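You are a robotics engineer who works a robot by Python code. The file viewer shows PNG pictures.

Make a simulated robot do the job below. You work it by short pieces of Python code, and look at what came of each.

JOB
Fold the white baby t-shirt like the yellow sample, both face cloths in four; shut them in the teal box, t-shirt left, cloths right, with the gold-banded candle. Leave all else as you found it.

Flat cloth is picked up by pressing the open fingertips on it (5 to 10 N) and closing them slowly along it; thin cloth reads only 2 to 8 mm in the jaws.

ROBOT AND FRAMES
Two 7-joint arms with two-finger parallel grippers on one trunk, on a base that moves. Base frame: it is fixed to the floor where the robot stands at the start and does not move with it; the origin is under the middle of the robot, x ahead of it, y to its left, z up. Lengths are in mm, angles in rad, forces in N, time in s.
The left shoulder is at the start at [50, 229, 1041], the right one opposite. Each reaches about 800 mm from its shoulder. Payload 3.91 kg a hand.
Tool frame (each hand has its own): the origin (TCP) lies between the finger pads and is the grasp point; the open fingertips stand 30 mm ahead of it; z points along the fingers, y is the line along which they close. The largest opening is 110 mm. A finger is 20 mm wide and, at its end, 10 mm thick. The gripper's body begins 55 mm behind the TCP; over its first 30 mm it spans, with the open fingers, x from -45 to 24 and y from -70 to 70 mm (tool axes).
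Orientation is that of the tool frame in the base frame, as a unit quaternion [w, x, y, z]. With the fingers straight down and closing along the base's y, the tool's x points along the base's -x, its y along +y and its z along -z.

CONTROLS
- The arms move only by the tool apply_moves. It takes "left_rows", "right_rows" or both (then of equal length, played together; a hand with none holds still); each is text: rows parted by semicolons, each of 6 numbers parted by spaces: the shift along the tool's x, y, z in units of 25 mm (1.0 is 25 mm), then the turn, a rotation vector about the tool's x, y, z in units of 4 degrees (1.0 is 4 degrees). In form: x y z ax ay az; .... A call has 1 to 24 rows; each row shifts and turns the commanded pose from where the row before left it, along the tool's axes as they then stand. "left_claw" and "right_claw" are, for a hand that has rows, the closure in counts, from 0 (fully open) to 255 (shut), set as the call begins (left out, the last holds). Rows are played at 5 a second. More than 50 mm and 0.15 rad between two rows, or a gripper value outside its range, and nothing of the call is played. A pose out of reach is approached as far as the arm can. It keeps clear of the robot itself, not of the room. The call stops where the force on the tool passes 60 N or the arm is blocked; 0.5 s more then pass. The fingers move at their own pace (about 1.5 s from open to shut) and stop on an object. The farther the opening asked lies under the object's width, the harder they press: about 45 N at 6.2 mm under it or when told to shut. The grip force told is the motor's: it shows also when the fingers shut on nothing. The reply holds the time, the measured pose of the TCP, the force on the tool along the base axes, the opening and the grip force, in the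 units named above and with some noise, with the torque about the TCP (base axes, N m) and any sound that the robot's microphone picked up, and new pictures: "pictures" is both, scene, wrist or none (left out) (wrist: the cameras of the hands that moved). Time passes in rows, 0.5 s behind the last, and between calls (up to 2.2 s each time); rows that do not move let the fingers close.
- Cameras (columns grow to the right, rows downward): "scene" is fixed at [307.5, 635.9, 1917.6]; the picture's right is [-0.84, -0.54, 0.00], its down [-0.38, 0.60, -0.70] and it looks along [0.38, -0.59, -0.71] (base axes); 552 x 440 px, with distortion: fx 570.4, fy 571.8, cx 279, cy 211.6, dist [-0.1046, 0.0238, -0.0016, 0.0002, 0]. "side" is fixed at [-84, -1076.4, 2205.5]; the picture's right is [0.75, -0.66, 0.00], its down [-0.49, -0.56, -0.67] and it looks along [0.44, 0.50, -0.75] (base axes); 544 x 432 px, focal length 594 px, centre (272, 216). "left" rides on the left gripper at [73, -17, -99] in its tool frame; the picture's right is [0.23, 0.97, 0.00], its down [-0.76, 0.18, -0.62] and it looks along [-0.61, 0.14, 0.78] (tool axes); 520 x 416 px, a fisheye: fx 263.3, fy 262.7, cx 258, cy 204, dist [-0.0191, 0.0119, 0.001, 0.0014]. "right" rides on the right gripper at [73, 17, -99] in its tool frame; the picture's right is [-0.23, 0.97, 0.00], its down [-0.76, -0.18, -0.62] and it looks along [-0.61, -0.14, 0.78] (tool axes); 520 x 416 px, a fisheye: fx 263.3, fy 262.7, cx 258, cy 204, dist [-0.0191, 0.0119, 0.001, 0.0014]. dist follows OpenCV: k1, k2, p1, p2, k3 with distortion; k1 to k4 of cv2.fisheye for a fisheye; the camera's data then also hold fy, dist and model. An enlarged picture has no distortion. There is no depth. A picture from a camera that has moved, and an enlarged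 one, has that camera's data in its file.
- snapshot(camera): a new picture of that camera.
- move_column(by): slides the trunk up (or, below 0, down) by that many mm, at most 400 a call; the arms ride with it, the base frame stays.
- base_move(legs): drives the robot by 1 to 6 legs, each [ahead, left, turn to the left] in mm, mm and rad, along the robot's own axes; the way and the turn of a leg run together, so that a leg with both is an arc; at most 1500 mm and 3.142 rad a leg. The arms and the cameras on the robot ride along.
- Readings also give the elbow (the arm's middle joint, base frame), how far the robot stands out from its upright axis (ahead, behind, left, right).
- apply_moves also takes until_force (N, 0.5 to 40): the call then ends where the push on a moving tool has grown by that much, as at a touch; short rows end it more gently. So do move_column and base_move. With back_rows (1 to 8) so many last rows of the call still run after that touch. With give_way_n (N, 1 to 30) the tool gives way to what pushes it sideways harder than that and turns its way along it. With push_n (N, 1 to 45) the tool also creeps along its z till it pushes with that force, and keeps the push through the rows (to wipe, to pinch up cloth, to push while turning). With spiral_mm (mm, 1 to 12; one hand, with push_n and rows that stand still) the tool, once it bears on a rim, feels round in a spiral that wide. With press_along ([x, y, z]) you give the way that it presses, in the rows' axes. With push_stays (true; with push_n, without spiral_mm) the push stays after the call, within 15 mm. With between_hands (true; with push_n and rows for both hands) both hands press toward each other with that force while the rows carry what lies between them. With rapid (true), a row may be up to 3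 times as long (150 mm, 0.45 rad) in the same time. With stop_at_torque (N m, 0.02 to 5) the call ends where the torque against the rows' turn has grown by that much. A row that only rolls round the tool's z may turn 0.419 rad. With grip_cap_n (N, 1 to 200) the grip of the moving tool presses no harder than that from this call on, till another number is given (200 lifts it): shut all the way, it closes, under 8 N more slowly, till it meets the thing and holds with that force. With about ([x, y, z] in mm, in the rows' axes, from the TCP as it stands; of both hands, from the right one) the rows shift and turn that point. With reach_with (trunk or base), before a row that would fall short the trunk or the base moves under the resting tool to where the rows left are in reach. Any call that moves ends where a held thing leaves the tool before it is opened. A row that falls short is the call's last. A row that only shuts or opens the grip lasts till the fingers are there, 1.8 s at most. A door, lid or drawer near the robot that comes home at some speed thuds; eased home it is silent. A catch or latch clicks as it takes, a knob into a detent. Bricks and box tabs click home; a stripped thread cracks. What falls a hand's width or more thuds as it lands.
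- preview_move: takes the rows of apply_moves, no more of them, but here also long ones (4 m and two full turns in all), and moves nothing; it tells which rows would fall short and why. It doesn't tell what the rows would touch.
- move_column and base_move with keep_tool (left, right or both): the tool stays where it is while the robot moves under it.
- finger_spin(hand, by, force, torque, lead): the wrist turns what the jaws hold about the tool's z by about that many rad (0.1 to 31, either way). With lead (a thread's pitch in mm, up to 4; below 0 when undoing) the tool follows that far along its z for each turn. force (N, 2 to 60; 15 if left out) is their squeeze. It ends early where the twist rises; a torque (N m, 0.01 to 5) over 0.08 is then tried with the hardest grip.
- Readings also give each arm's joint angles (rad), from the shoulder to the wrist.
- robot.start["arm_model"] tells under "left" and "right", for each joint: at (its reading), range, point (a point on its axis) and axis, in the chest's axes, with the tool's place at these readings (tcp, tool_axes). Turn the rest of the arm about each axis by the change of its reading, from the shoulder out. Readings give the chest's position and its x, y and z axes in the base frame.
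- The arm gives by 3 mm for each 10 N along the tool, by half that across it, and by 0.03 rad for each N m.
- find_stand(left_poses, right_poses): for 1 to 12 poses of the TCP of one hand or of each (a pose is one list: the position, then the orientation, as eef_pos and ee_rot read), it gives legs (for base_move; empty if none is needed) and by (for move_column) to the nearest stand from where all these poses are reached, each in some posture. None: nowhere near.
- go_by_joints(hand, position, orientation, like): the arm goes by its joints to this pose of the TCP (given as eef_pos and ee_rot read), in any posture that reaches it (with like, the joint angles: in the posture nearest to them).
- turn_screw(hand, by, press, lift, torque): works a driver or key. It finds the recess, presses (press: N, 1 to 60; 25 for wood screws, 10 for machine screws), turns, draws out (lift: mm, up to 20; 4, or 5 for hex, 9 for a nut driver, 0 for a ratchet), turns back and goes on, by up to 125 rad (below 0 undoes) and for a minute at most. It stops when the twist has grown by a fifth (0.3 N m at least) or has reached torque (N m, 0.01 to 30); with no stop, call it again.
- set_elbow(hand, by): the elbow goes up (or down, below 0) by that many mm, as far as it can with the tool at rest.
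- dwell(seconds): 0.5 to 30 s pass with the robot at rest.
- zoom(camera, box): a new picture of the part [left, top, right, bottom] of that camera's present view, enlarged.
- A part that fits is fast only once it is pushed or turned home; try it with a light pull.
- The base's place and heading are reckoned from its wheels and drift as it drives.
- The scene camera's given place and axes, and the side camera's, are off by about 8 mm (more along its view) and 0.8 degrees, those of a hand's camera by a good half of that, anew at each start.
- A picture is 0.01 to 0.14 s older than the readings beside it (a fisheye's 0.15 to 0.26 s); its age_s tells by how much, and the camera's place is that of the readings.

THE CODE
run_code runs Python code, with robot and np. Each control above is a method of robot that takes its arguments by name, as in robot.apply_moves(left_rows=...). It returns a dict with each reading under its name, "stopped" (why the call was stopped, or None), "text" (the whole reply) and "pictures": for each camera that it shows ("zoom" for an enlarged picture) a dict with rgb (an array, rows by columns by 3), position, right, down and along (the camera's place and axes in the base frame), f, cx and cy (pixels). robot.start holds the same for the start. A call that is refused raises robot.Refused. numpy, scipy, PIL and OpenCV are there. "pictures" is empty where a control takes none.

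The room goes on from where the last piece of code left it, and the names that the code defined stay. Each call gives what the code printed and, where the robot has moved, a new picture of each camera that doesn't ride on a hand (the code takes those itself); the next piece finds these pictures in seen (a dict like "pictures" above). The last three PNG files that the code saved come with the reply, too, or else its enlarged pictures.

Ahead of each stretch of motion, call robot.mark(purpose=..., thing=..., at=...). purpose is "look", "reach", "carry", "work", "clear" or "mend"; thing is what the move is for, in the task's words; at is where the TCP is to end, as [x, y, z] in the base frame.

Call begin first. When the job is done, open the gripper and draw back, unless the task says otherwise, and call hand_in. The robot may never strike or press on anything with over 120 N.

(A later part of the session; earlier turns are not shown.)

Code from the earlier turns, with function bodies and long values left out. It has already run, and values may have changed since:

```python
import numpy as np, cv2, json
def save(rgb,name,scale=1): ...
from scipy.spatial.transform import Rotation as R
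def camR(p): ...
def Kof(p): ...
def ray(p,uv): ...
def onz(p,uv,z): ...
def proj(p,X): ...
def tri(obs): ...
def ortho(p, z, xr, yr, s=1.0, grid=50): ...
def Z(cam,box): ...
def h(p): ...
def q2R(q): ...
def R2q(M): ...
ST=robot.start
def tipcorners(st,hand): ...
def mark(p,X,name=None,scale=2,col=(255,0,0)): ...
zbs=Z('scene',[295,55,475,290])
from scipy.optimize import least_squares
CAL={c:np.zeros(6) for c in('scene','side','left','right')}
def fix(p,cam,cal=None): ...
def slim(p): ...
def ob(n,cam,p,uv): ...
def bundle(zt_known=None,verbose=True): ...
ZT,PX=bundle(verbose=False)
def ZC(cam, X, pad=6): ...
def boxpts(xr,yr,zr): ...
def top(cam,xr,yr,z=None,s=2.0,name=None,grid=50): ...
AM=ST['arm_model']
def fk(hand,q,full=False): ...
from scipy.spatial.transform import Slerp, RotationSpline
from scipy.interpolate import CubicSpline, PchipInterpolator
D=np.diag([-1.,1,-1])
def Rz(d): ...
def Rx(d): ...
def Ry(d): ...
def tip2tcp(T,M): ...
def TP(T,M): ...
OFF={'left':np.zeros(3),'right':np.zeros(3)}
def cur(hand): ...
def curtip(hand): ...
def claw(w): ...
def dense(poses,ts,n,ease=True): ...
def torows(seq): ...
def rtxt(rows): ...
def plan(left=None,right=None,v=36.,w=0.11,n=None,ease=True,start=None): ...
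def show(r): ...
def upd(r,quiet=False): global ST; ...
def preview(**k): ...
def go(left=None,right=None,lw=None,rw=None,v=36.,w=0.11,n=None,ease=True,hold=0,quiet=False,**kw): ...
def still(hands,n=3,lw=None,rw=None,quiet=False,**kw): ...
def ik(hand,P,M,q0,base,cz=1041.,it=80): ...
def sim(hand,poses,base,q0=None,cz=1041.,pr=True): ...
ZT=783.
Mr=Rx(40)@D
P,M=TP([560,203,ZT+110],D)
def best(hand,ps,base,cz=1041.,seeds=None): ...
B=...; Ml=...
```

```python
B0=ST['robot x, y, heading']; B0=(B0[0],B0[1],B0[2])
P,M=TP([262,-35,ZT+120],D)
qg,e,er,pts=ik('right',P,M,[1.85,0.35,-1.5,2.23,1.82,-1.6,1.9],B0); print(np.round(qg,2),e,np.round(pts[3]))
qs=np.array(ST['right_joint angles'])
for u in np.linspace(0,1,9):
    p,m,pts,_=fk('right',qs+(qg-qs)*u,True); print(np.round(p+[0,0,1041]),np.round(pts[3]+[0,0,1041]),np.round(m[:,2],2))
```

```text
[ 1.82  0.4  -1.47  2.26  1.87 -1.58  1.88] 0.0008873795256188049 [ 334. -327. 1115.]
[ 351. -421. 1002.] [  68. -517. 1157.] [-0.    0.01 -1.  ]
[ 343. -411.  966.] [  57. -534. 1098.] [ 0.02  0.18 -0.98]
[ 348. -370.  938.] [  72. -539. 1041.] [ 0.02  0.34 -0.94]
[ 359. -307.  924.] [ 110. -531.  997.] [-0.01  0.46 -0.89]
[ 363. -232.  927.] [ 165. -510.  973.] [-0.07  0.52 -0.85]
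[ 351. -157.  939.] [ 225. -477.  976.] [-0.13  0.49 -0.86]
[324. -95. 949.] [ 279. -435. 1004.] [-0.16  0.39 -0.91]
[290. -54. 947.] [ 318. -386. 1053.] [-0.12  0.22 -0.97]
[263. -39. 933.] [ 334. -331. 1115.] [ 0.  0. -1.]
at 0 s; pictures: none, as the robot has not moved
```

```python
robot.mark(purpose='reach',thing='white baby t-shirt',at=[562,203,ZT+150])
r=upd(robot.go_by_joints(hand='right',position=P.tolist(),orientation=R2q(M),like=qg.tolist()))
r=upd(robot.base_move(legs=[[300,232,-0.002]]))
```

```text
t 4.0 stop=None
 l tip [403.6 219.8 930.2] z[ 0.   -0.01 -1.  ] y[-0.    1.   -0.01] F [0.3, 0.1, 0.2] w 110.0 g 0 elb [ 239.  468. 1101.] q [ 1.88  0.94 -1.58  1.98  1.83 -1.71  1.05]
 r tip [262.5 -35.3 902.8] z[ 0. -0. -1.] y[-0.  1. -0.] F [-0.1, -0.1, -0.1] w 110.0 g 0 elb [ 337. -326. 1111.] q [ 1.8   0.38 -1.45  2.25  1.86 -1.6   1.88]
 base [-0.8, 3.3, 0.002] chest [0.0, -0.1, 1041.2]
t 6.7 stop=None
 l tip [698.6 451.6 930.5] z[ 0.   -0.01 -1.  ] y[-0.    1.   -0.01] F [-0.4, 0.3, 0.4] w 110.0 g 0 elb [ 534.  700. 1101.] q [ 1.88  0.94 -1.58  1.98  1.83 -1.71  1.05]
 r tip [557.1 196.6 902.9] z[-0. -0. -1.] y[-0.  1. -0.] F [-0.2, 0.1, -0.1] w 110.0 g 0 elb [ 633.  -94. 1110.] q [ 1.8   0.38 -1.45  2.25  1.87 -1.59  1.88]
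 base [296.2, 235.3, -0.001] chest [295.5, 231.5, 1041.3]
at 7 s; pictures: scene, side
```

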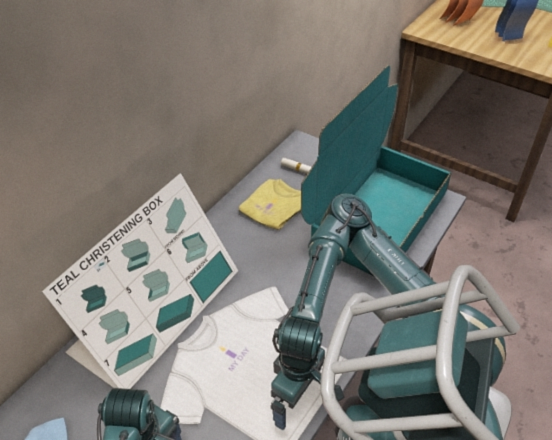

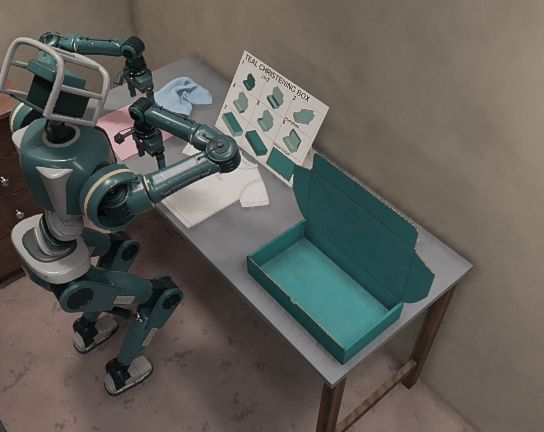

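```python
def snap(cam):
    p=fix(robot.snapshot(camera=cam)['pictures'][cam],cam)
    if cam in OFF: p['position']=p['position']+OFF[cam]
    return p
def tips(hand): return tipcorners(ST,hand)+OFF[hand]
def sheet(ims,name,cols=2):
    H=max(i.shape[0] for i in ims);W=max(i.shape[1] for i in ims);rows=(len(ims)+cols-1)//cols
    S=np.zeros((H*rows,W*min(cols,len(ims)),3),np.uint8)
    for k,i in enumerate(ims): S[(k//cols)*H:(k//cols)*H+i.shape[0],(k%cols)*W:(k%cols)*W+i.shape[1]]=i
    save(S,name)
pa=ZC('scene',tips('right'),18); pb=ZC('side',tips('right'),18); pc=ZC('side',tips('left'),18)
sheet([mark(pa,tips('right'),scale=1),mark(pb,tips('right'),scale=1),mark(pc,tips('left'),scale=1)],'a.png')
shirt=np.array([PX['sh%d'%i] for i in range(11)])
pr=snap('right'); mark(pr,np.r_[shirt,tips('right')],'b.png')
pl=snap('left'); mark(pl,np.r_[shirt,tips('left'),[[553,401,786],[814,398,786],[816,660,786]]],'c.png');
```

```text
at 7 s; pictures: a.png, b.png, c.png
```

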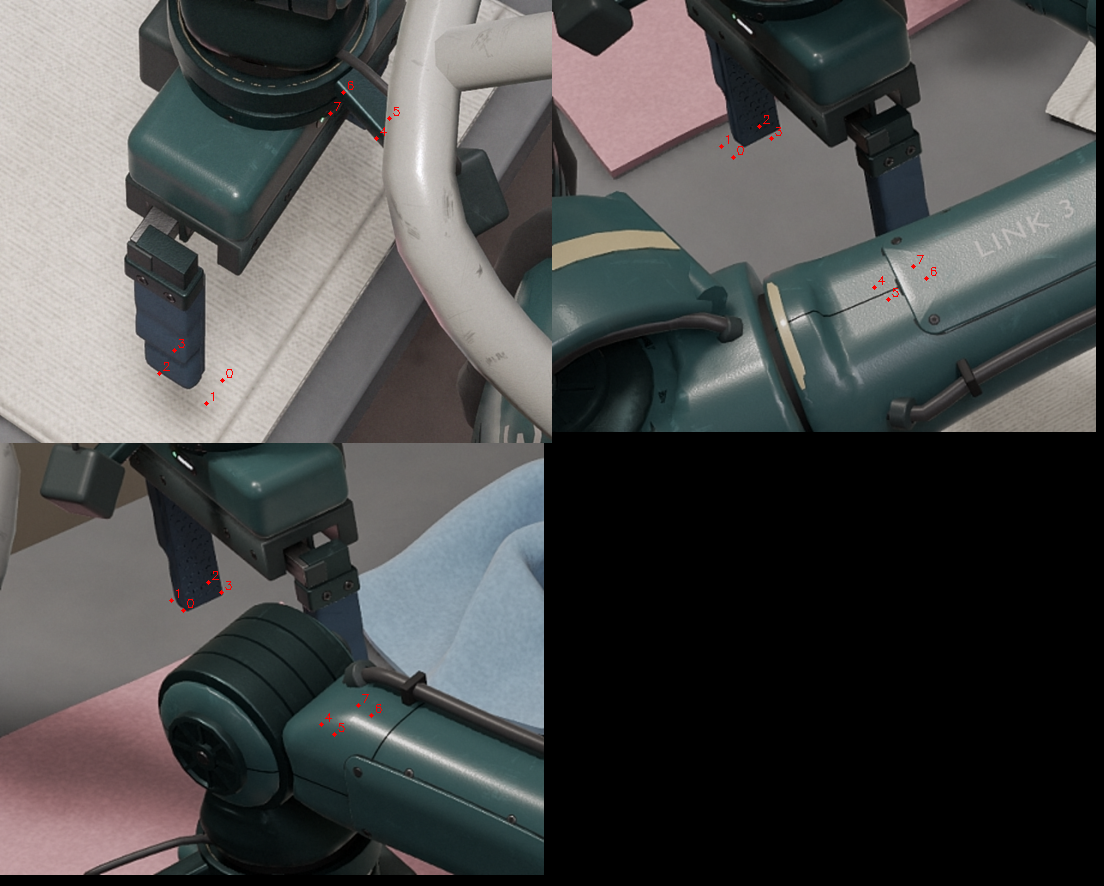

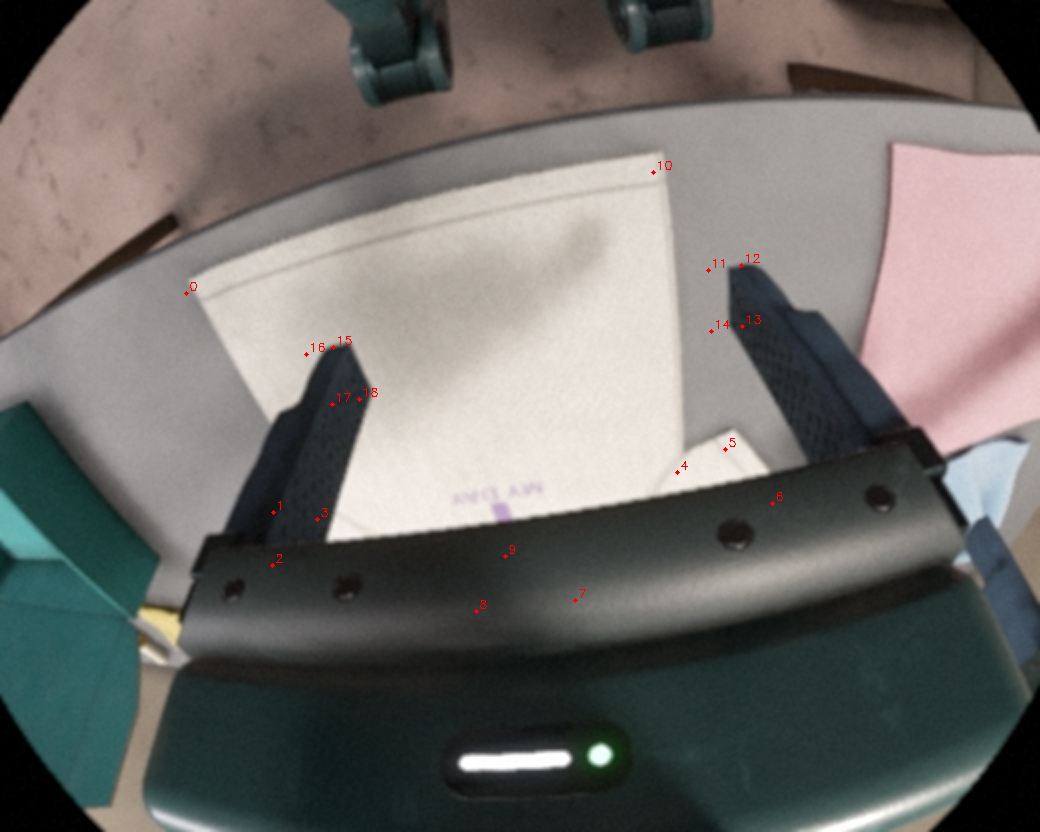

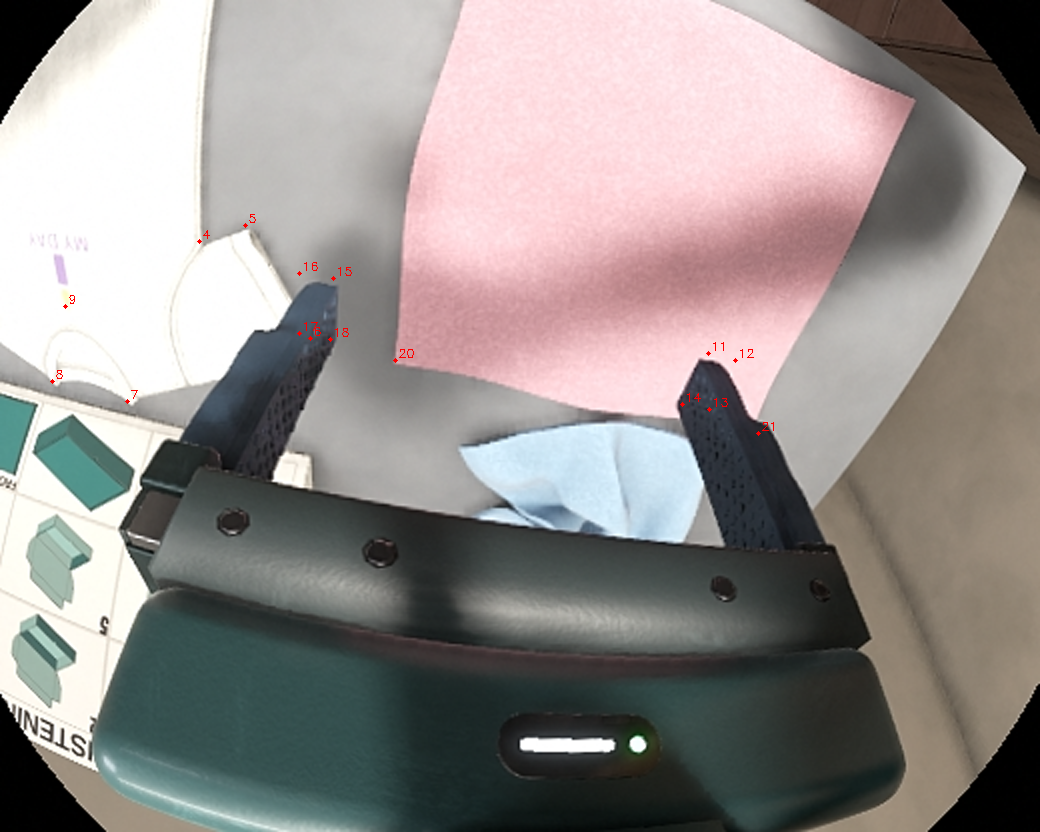

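```python
rawR=robot.snapshot(camera='right')['pictures']['right']; rawL=robot.snapshot(camera='left')['pictures']['left']
def calhand(hand,raw,fing,feat,off0):
    t=tipcorners(ST,hand); mids=[(t[0]+t[3])/2,(t[4]+t[7])/2]
    def res(x):
        p=fix(raw,hand,x[:6]); r=list(((proj(p,mids)-np.array([h(f) for f in fing]))/1.0).ravel())
        r+=list(((proj(p,[np.array(X)-x[6:] for X,_ in feat])-np.array([h(u) for _,u in feat]))/1.5).ravel())
        return np.r_[r,x[:3]/0.006,x[3:6]/3,(x[6:]-off0)/1.5]
    s=least_squares(res,np.r_[np.zeros(6),off0]); print(hand,np.round(np.degrees(s.x[:3]),2),np.round(s.x[3:],1),np.round(s.fun[:4+2*len(feat)],1)); return s.x
xr=calhand('right',rawR,[(729.5,288),(361,367)],[(PX['sh0'],(188,278)),(PX['sh10'],(663,151)),(PX['sh4'],(684,452)),(PX['sh5'],(734,429)),([553,401,786],(892,143))],np.array([6.5,0,1.5]))
xl=calhand('left',rawL,[(689.5,382),(336.5,313)],[(PX['sh4'],(201,243)),(PX['sh5'],(249,229)),(PX['sh7'],(131,405)),(PX['sh8'],(55,386)),([814,398,786],(397,363))],np.array([0,0,0.]))
CAL['right']=xr[:6]; CAL['left']=xl[:6]; OFF['right']=xr[6:].copy(); OFF['left']=xl[6:].copy()
print(onz(snap('left'),h((914,100)),786))
Mg=Rz(-1.2)@D
preview(left=[TP([850,205,ZT+60],Mg),TP([858,197,ZT+12],Mg)],right=[TP([560,203,ZT+60],Mg),TP([560,203,ZT+12],Mg)])
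```

```text
right [ 0.28  0.03 -0.48] [-5.5  2.1  1.9  6.5 -0.3  2.8] [-0.5  1.   0.1 -1.1  0.3 -0.3 -0.9 -0.4  0.4  1.2  0.   0.9  0.7 -0.6]
left [-0.24  0.05 -0.23] [-0.9 -2.9 -4.5 -0.3 -0.3 -0.4] [ 0.6 -0.2 -0.5  0.1  0.4  0.7 -0.2  0.1 -0.4 -0.6  0.1 -1.  -0.1 -0. ]
[554.5238639  654.14436712 786.        ]
11 rows: every row is in reach
at 7 s; pictures: scene, side
```

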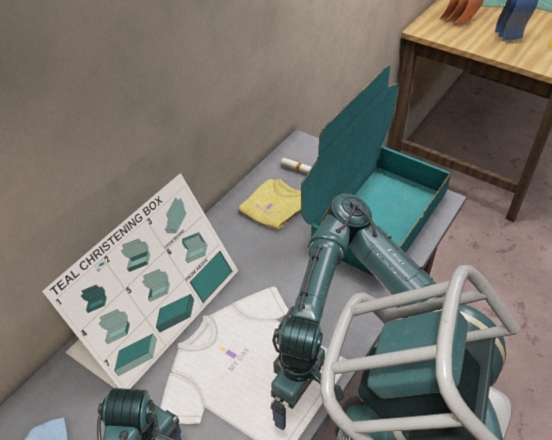

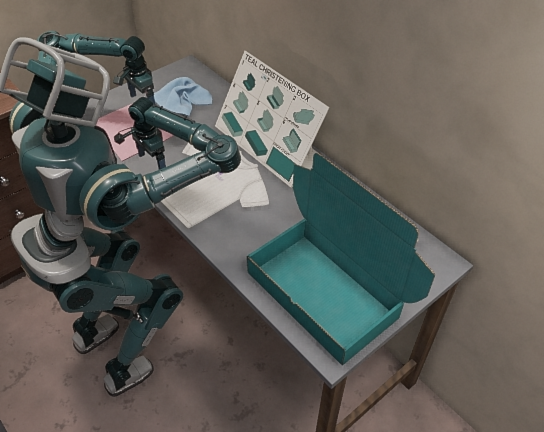

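```python
Mg=Rz(-1.3)@D
robot.mark(purpose='reach',thing='white baby t-shirt',at=[857,199.5,ZT+32])
r=go(left=[TP([845,215,ZT+70],Mg),TP([857,199.5,ZT+14],Mg)],right=[TP([560,206,ZT+60],Mg),TP([560,206.5,ZT+14],Mg)],lw=44,rw=44)
def wr(name='w.png',hands=('left','right')):
    ps={hd:snap(hd) for hd in hands}
    sheet([cv2.resize(ps[hd]['rgb'],None,fx=1.5,fy=1.5,interpolation=cv2.INTER_CUBIC) for hd in hands],name); return ps
ps=wr()
```

```text
t 9.2 stop=None
 l tip [857.1 199.7 796.6] z[-0. -0. -1.] y[ 0.02  1.   -0.  ] F [0.0, 0.4, 0.3] w 43.6 g 0 elb [ 653.  419. 1040.] q [ 1.57 -0.07 -1.68  0.82  1.65 -1.49  0.87]
 r tip [560.5 206.6 797.3] z[ 0.  0. -1.] y[0.02 1.   0.  ] F [-0.3, 0.1, 0.2] w 44.0 g 0 elb [ 646.  -77. 1050.] q [ 1.61  0.33 -1.7   2.28  1.51 -1.46  1.98]
 base [296.6, 235.6, -0.001] chest [295.6, 232.0, 1042.0]
 left joints allow a turn about the tool's z of: [3.84, -2.094] | right joints allow a turn about the tool's z of: [1.047, -4.887]
at 9 s; pictures: scene, side, w.png
```

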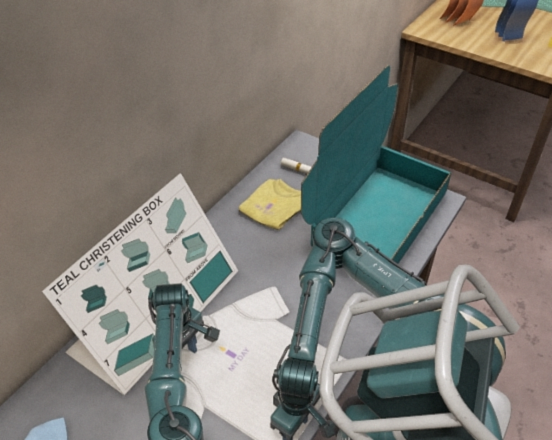

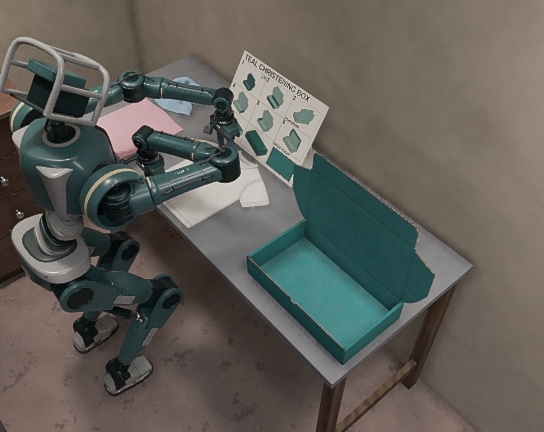

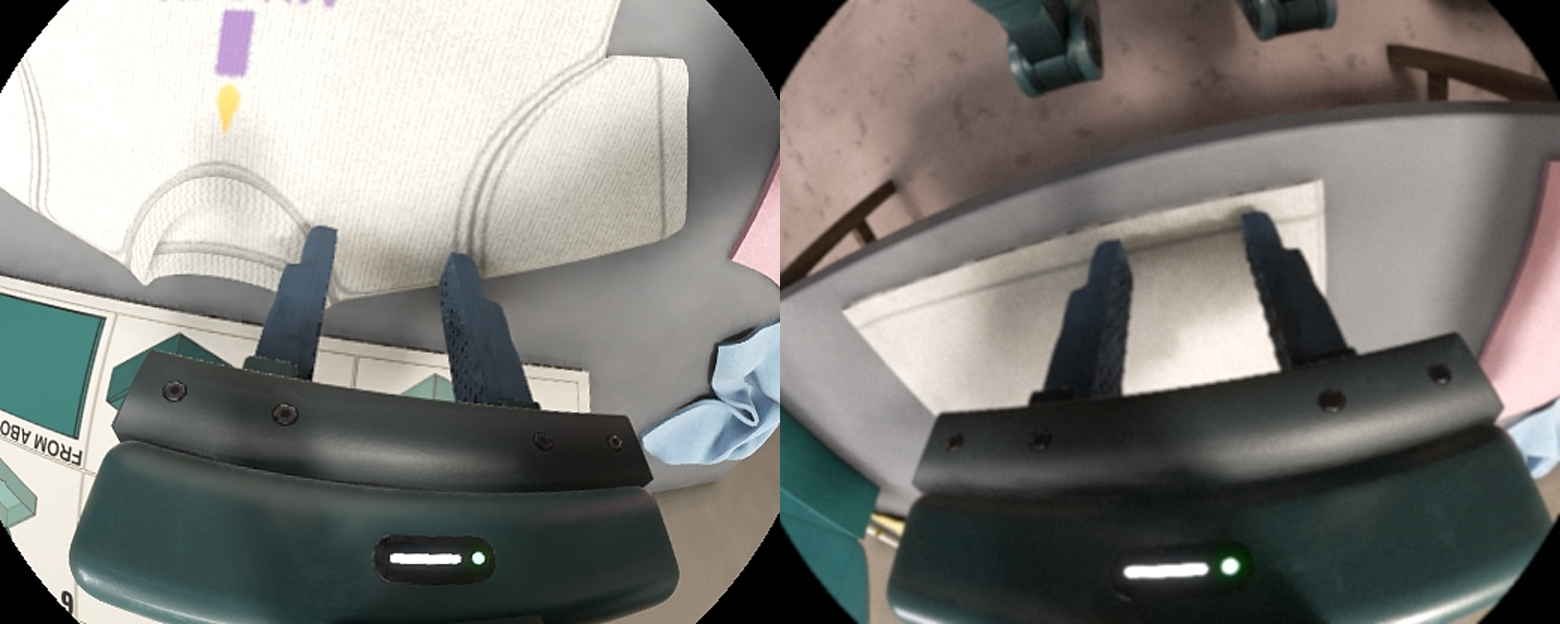

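```python
robot.mark(purpose='reach',thing='white baby t-shirt',at=[857,199.5,ZT+32])
r=still(['left','right'],n=5,push_n=8)
```

```text
t 10.6 stop=None
 l tip [857.2 200.  783.5] z[-0. -0. -1.] y[ 0.02  1.   -0.  ] F [-0.8, 1.6, 5.5] w 43.6 g 0 elb [ 653.  419. 1032.] q [ 1.55 -0.07 -1.69  0.81  1.64 -1.47  0.86]
 r tip [560.2 206.7 785.9] z[ 0.  0. -1.] y[0.02 1.   0.  ] F [0.1, -1.1, 5.5] w 44.0 g 0 elb [ 646.  -77. 1043.] q [ 1.58  0.32 -1.73  2.27  1.48 -1.44  1.98]
 base [296.6, 235.6, -0.001] chest [295.1, 232.0, 1042.2]
 left joints allow a turn about the tool's z of: [3.84, -2.094] | right joints allow a turn about the tool's z of: [1.047, -4.887]
at 11 s; pictures: scene, side
```

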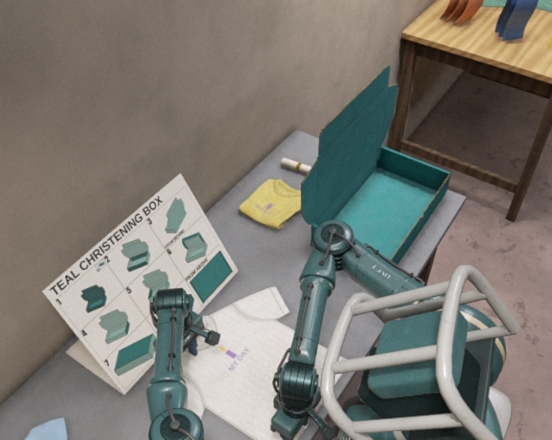

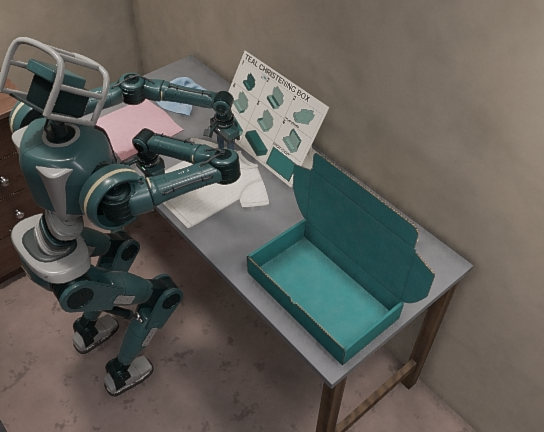

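```python
robot.mark(purpose='work',thing='white baby t-shirt',at=[857,199.5,ZT+31])
r=still(['left','right'],n=7,lw=0,rw=0,push_n=8,grip_cap_n=30)
ps=wr()
def wz(hand,name=None,half=70):
    c=proj(snap(hand),curtip(hand))[0]
    p=fix(Z(hand,[int(c[0]-half*1.25),int(c[1]-half),int(c[0]+half*1.25),int(c[1]+half)]),hand); p['position']=p['position']+OFF[hand]
    if name: save(p['rgb'],name,1.5)
    return p
sheet([cv2.resize(wz(hd)['rgb'],None,fx=1.5,fy=1.5) for hd in('left','right')],'z.png')
```

```text
t 13.9 stop=None
 l tip [857.1 199.2 783.2] z[ 0. -0. -1.] y[ 0.02  1.   -0.  ] F [0.3, 0.5, 9.4] w 3.6 g 29 elb [ 653.  419. 1032.] q [ 1.54 -0.07 -1.68  0.82  1.63 -1.47  0.86]
 r tip [560.2 207.3 785.6] z[-0.  0. -1.] y[0.02 1.   0.  ] F [-0.3, 0.7, 6.9] w 3.2 g 28 elb [ 646.  -77. 1042.] q [ 1.58  0.32 -1.73  2.27  1.48 -1.44  1.97]
 base [296.6, 235.5, -0.001] chest [295.1, 232.0, 1041.8]
 left joints allow a turn about the tool's z of: [3.84, -2.094] | right joints allow a turn about the tool's z of: [1.047, -4.887]
at 14 s; pictures: scene, side, w.png, z.png
```

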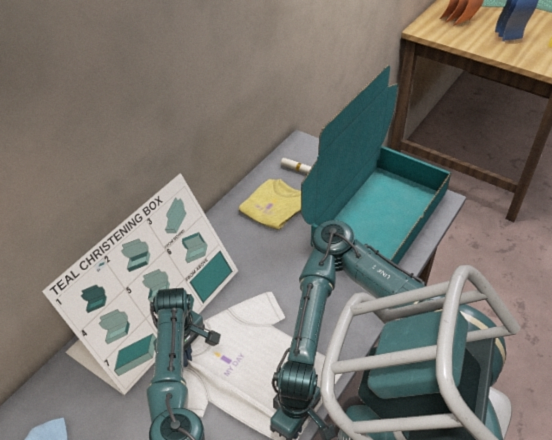

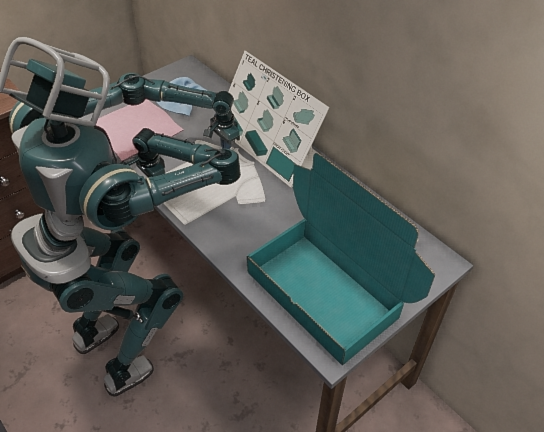

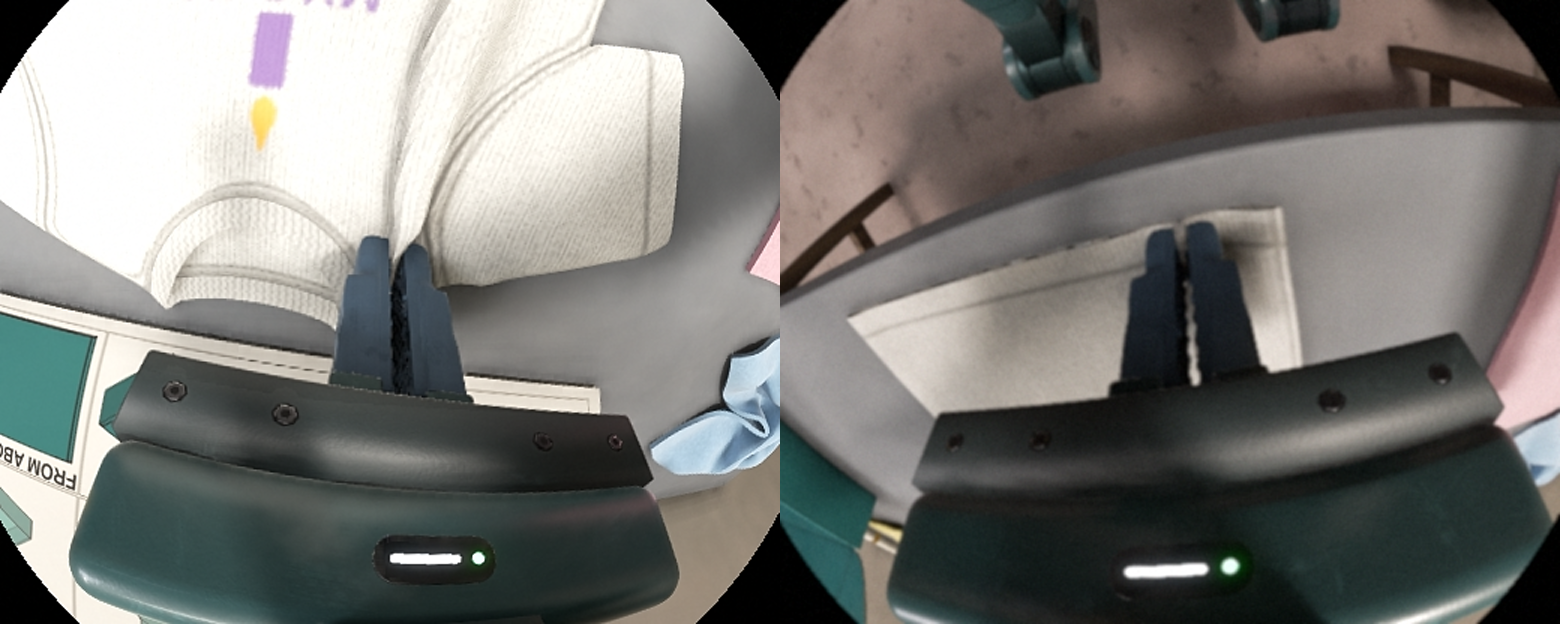

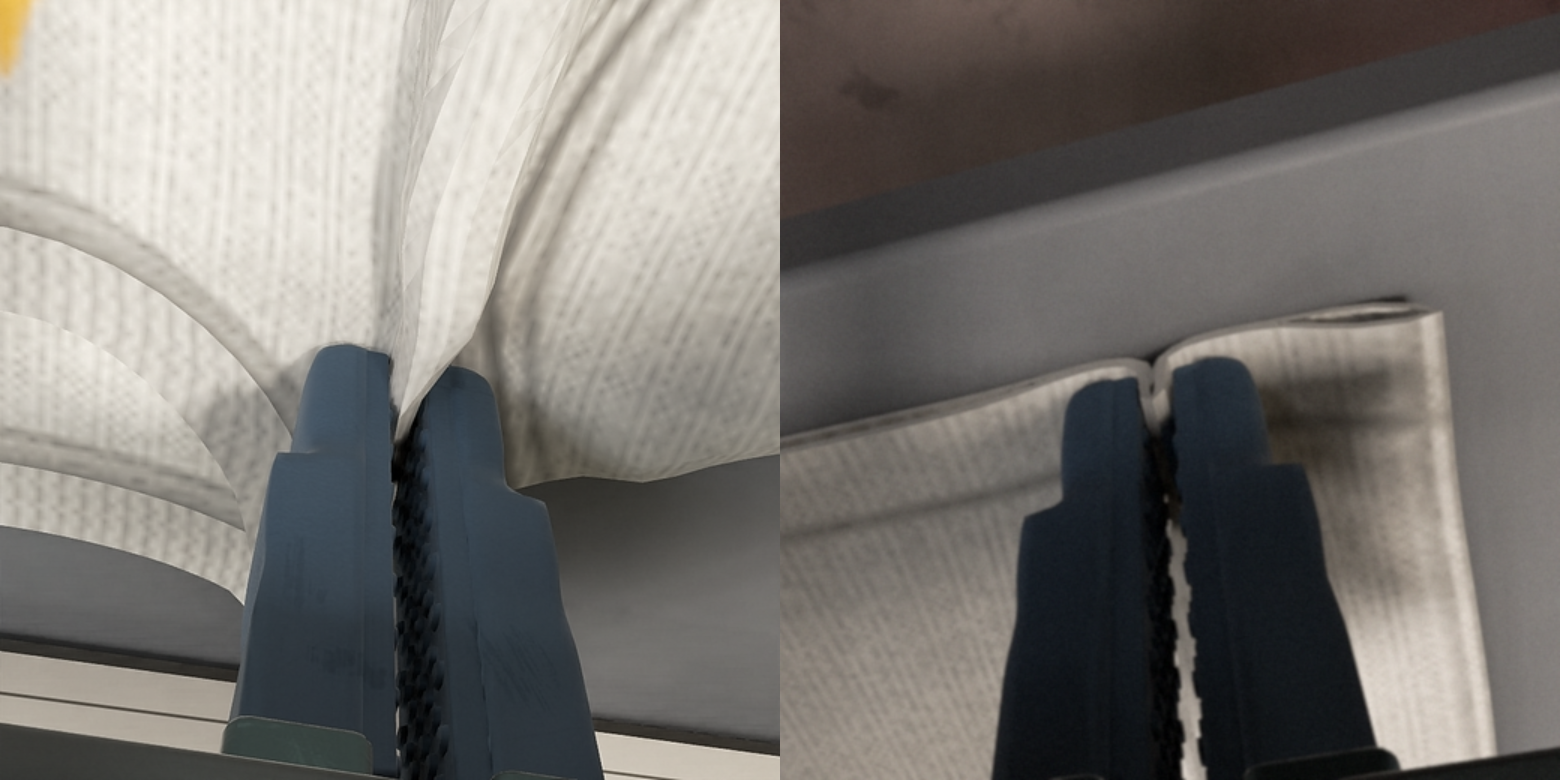

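```python
Mt=Rz(-1.3)@Rx(-25)@D; Mh=Rz(-1.3)@Rx(-10)@D
L1=[TP([856.5,178,ZT+55],Mh),TP([855,95,ZT+150],Mt)]
R1=[TP([559.5,185,ZT+55],Mh),TP([557,102,ZT+145],Mt)]
Me=Rz(-1.3)@Rx(-35)@D
preview(left=L1+[TP([857,200,ZT+12],Me),TP([857,235,ZT+60],Me)],right=R1+[TP([560,207,ZT+12],Me),TP([560,242,ZT+60],Me)])
t=preview(left=L1,right=R1)
if 'every row' in t:
    robot.mark(purpose='work',thing='white baby t-shirt',at=L1[-1][0].tolist())
    r=go(left=L1,right=R1,v=20)
    ps=wr()
    REG=boxpts((530,920),(-100,350),(ZT,ZT+150))
    sheet([cv2.resize(ZC(c,REG,0)['rgb'],None,fx=1.4,fy=1.4,interpolation=cv2.INTER_CUBIC) for c in('scene','side')],'z.png')
```

```text
15 rows: every row is in reach
5 rows: every row is in reach
t 16.1 stop=None
 l tip [856.2  95.  929.3] z[-0.01 -0.42 -0.91] y[ 0.02  0.91 -0.42] F [-0.9, 0.4, -0.1] w 3.6 g 28 elb [ 647.  394. 1075.] q [ 1.67 -0.16 -1.38  0.68  1.79 -1.44  0.82]
 r tip [557.1 101.7 925.2] z[-0.01 -0.42 -0.91] y[ 0.02  0.91 -0.42] F [0.9, 0.6, -1.2] w 3.2 g 28 elb [ 603.  -94. 1186.] q [ 2.09  0.38 -1.7   2.27  2.11 -1.75  1.82]
 base [296.6, 235.6, -0.001] chest [295.8, 232.0, 1041.2]
 left joints allow a turn about the tool's z of: [3.84, -2.269] | right joints allow a turn about the tool's z of: [1.92, -4.887]
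at 17 s; pictures: scene, side, w.png, z.png
```

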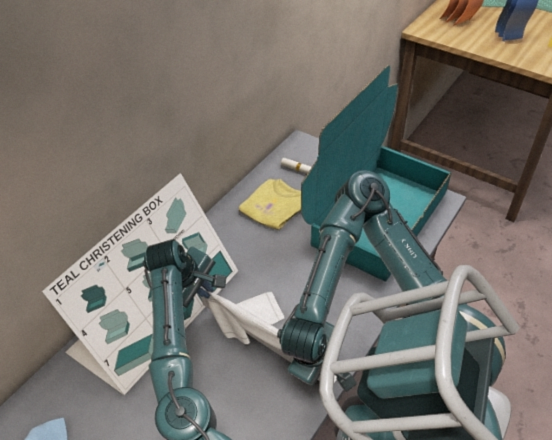

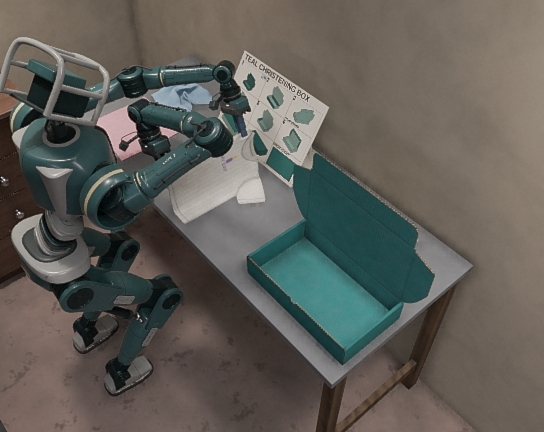

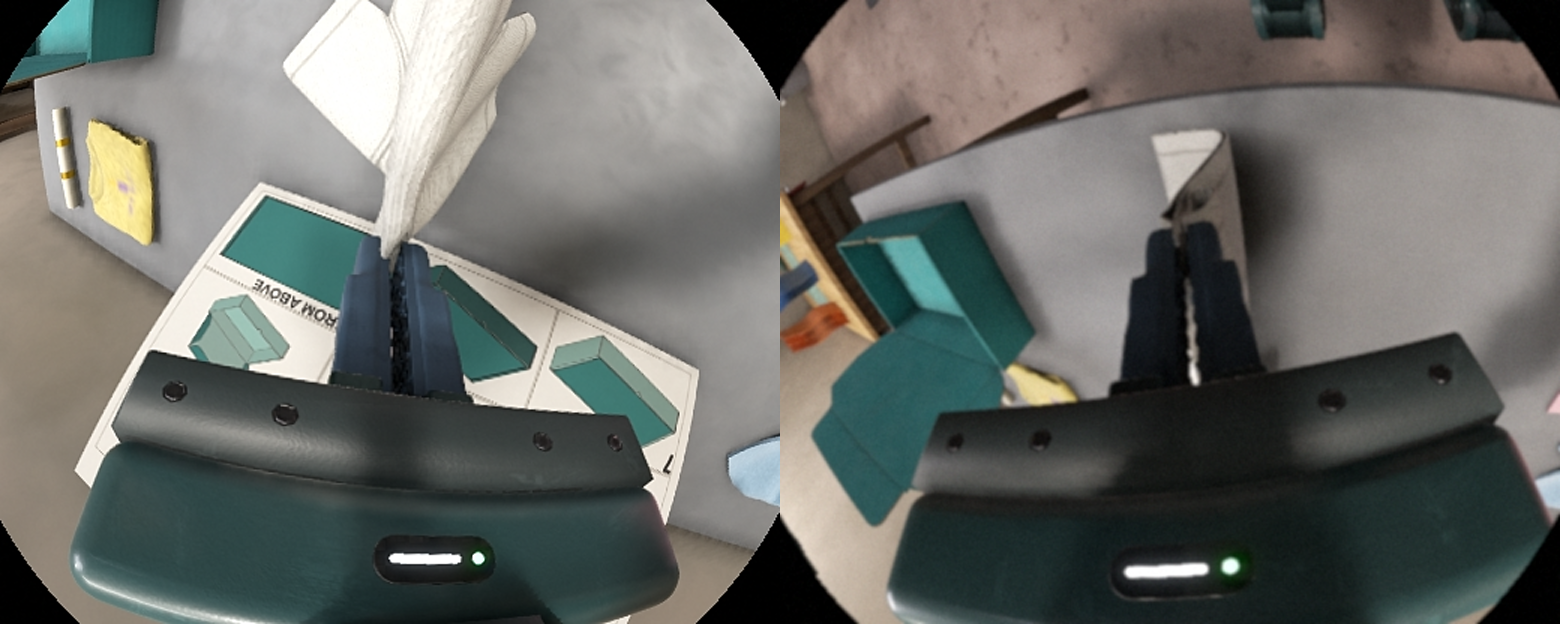

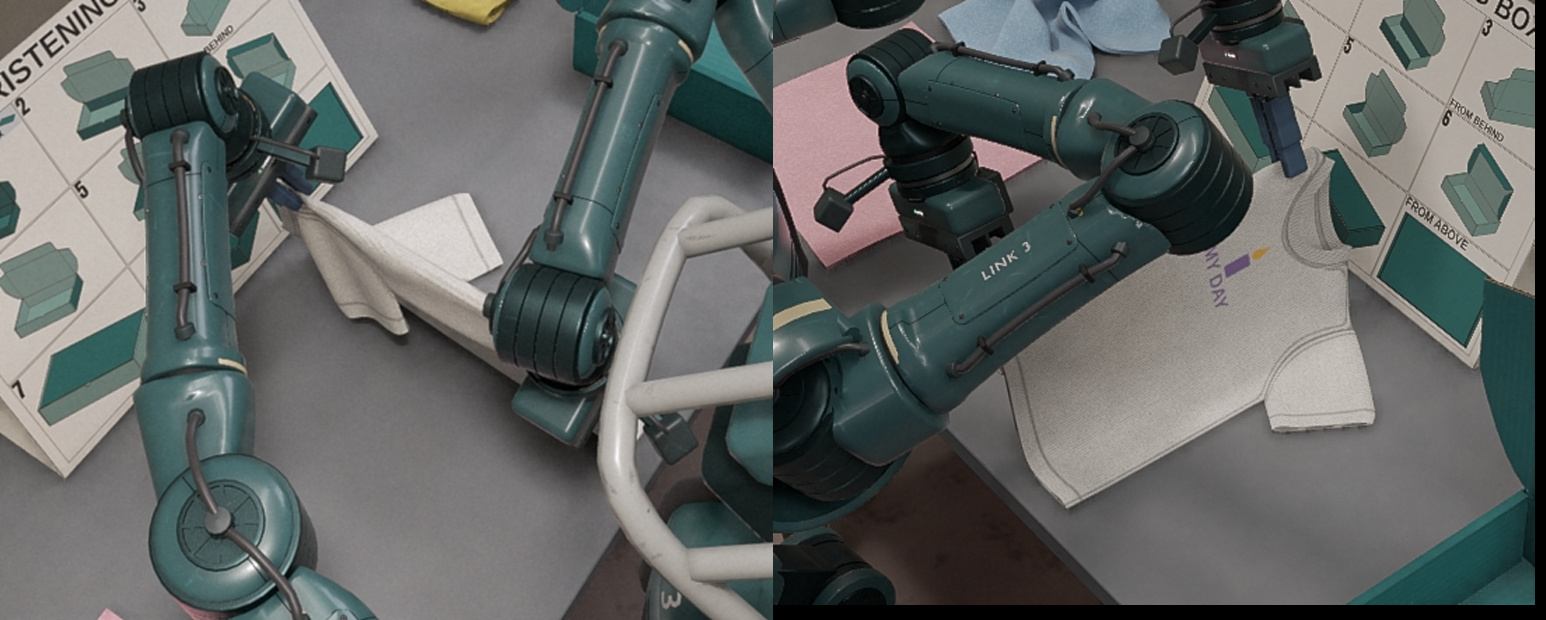

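```python
def ZH(hand,box):
    p=fix(Z(hand,box),hand); p['position']=p['position']+OFF[hand]; return p
pcand=ZH('left',[15,45,115,175]); save(pcand['rgb'],'a.png',2)
psl=ZH('left',[180,0,380,180]); 
pss=ZC('scene',boxpts((700,880),(60,170),(ZT,ZT+150)),0)
phem=ZH('right',[200,60,340,190])
sheet([cv2.resize(p['rgb'],None,fx=1.4,fy=1.4,interpolation=cv2.INTER_CUBIC) for p in(psl,pss)],'b.png'); save(phem['rgb'],'c.png',1.5)
```

```text
at 17 s; pictures: a.png, b.png, c.png
```

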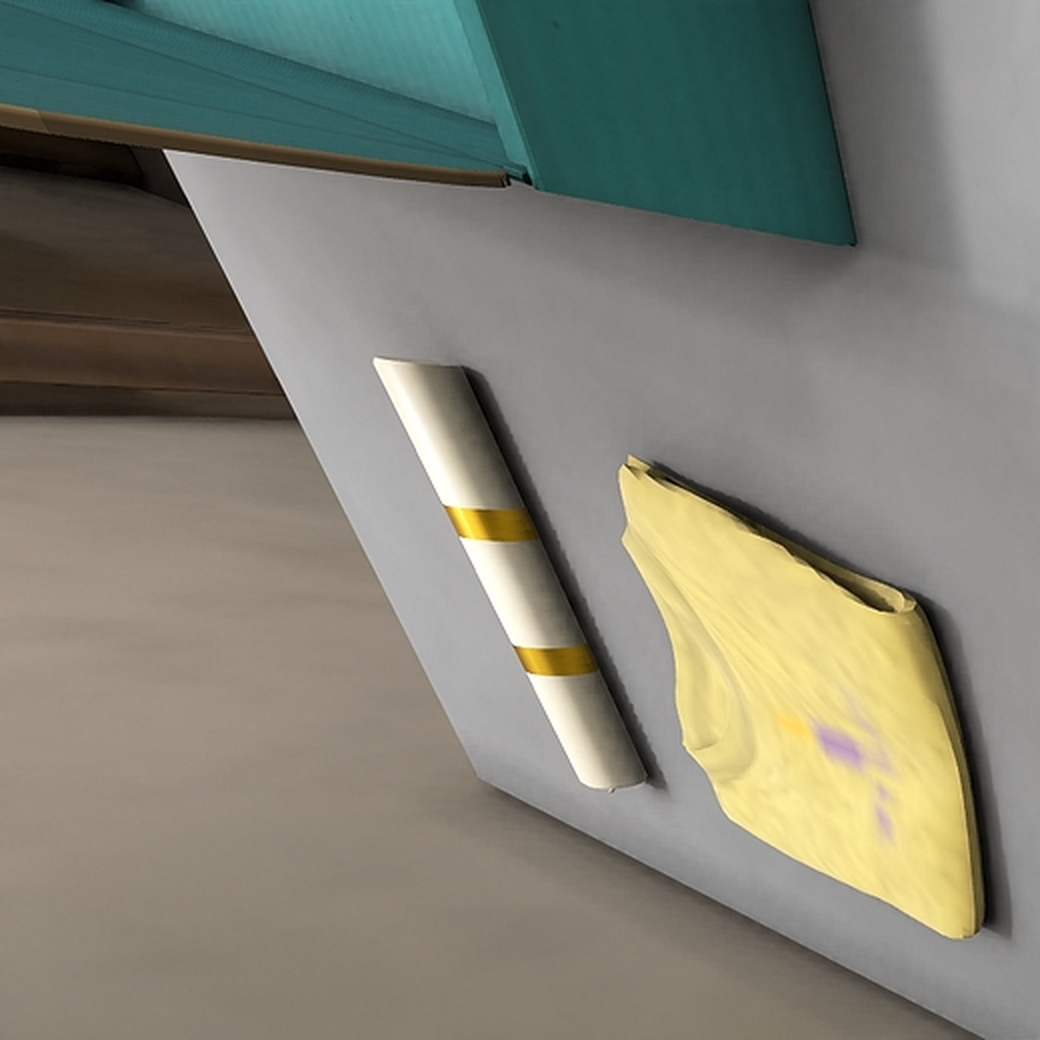

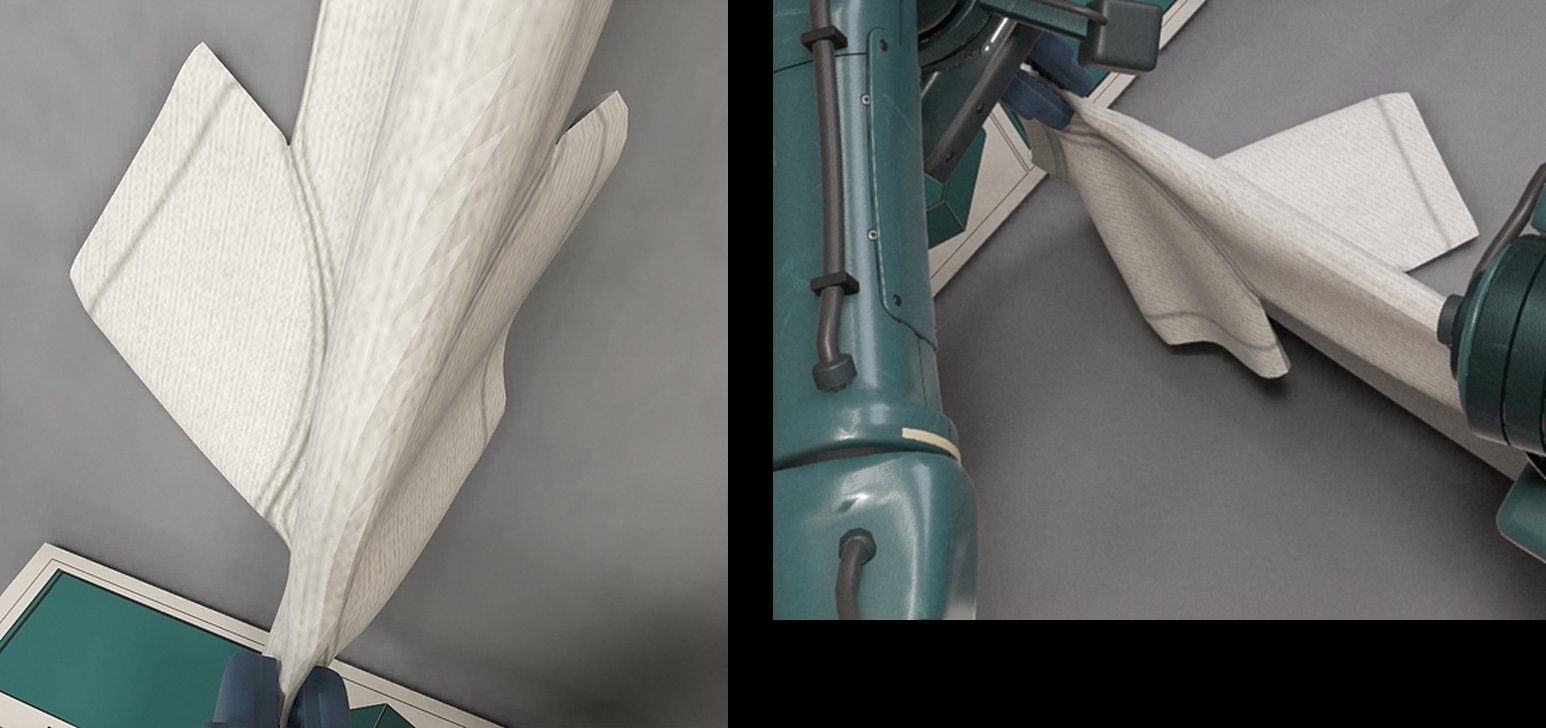

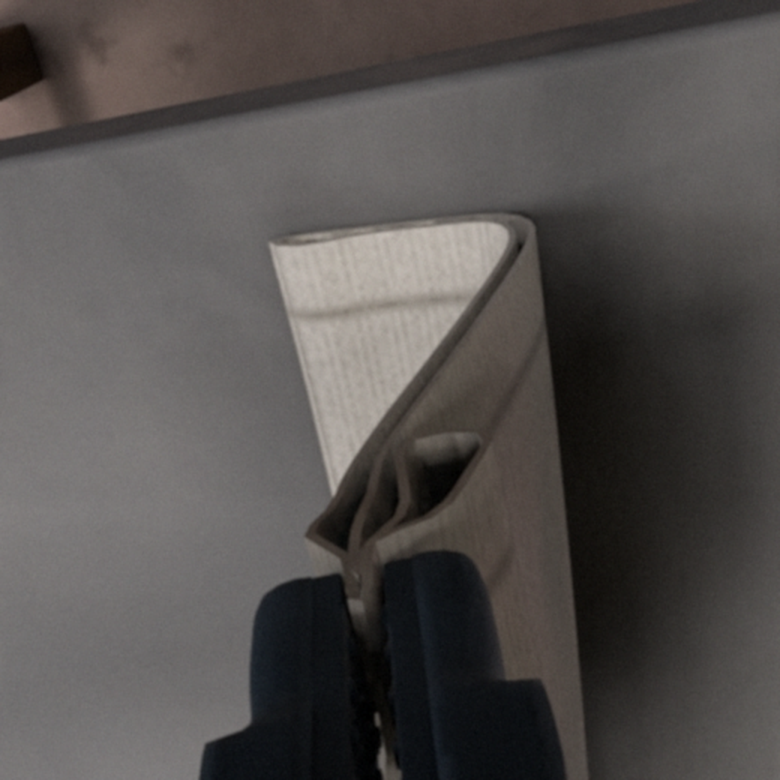

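```python
def s14(u,v,dx=0,dy=0): return ((u-dx+.5)/1.4-.5,(v-dy+.5)/1.4-.5)
print(tri([(psl,s14(618,93)),(pss,s14(1283,376,773))]))
print(tri([(psl,s14(505,400)),(pss,s14(1175,345,773))]))
print(tri([(psl,s14(557,145)),(pss,s14(1266,310,773))]))
print('candle',onz(pcand,h((418,362)),ZT+14),onz(pcand,h((614,783)),ZT+14),onz(pcand,h((490,523)),ZT+14),onz(pcand,h((556,660)),ZT+14))
print(tri([(pcand,h((556,660))),(fix(zbs,'scene'),h((224,426)))]))
print('box corner',onz(pcand,h((855,245)),ZT),'sample',[np.round(onz(pcand,h(u),ZT+15)) for u in((630,460),(912,600),(965,935),(725,820))])
```

```text
(array([739.65390682, 110.13151413, 841.96911128]), [0.1, 0.1])
(array([801.05857542, 105.33747854, 807.20660361]), [0.8, 0.8])
(array([752.30959413, 104.17929046, 869.41202963]), [1.6, 1.6])
candle [ 881.38035257 -519.69597986  797.        ] [1051.46539445 -506.34499219  797.        ] [ 938.47765674 -517.7510132   797.        ] [ 993.93169263 -511.53929484  797.        ]
(array([ 988.06852879, -502.38682415,  799.57661297]), [3.0, 3.0])
box corner [ 801.76696131 -262.01956496  783.        ] sample [array([ 888., -393.,  798.]), array([ 899., -249.,  798.]), array([1039., -262.,  798.]), array([1040., -417.,  798.])]
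at 17 s; pictures: none, as the robot has not moved
```

```python
def fold_path(x,pts,dy=0,yaw=-1.3): return [TP([x+(y-200)*0.0227*(-yaw/1.3),y+dy,ZT+z],Rz(yaw)@Rx(t)@D) for y,z,t in pts]
pts=[(112,120,-25),(160,92,-27),(200,56,-30),(226,30,-30),(250,15,-30),(260,11,-30)]
L2=fold_path(857,pts); R2=fold_path(560,pts,7)
ext=[(285,55,-30)]
t=preview(left=L2+fold_path(857,ext),right=R2+fold_path(560,ext,7))
if 'every row' in t:
    robot.mark(purpose='work',thing='white baby t-shirt',at=L2[-1][0].tolist())
    r=go(left=L2,right=R2,v=15)
    ps=wr()
    def fx(REG,name='z.png',cams=('scene','side')):
        pp=[ZC(c,REG,0) for c in cams]
        sheet([cv2.resize(p['rgb'],None,fx=1.4,fy=1.4,interpolation=cv2.INTER_CUBIC) for p in pp],name); return pp
    pp=fx(boxpts((530,920),(-50,350),(ZT,)))
```

```text
8 rows: every row is in reach
t 20.2 stop=None
 l tip [857.8 260.2 792.7] z[-0.01 -0.5  -0.87] y[ 0.02  0.87 -0.5 ] F [-0.4, 0.2, 0.6] w 3.6 g 28 elb [633. 567. 988.] q [ 1.37  0.41 -1.42  1.2   1.78 -1.22  0.69]
 r tip [562.2 266.9 793. ] z[-0.01 -0.5  -0.87] y[ 0.02  0.87 -0.5 ] F [0.2, 0.4, -0.8] w 3.2 g 28 elb [ 631.  111. 1100.] q [ 1.79 -0.29 -1.91  1.69  1.93 -1.65  1.91]
 base [296.6, 235.5, -0.001] chest [295.8, 232.0, 1041.6]
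 left joints allow a turn about the tool's z of: [3.665, -2.618] | right joints allow a turn about the tool's z of: [1.222, -4.887]
at 20 s; pictures: scene, side, w.png, z.png
```

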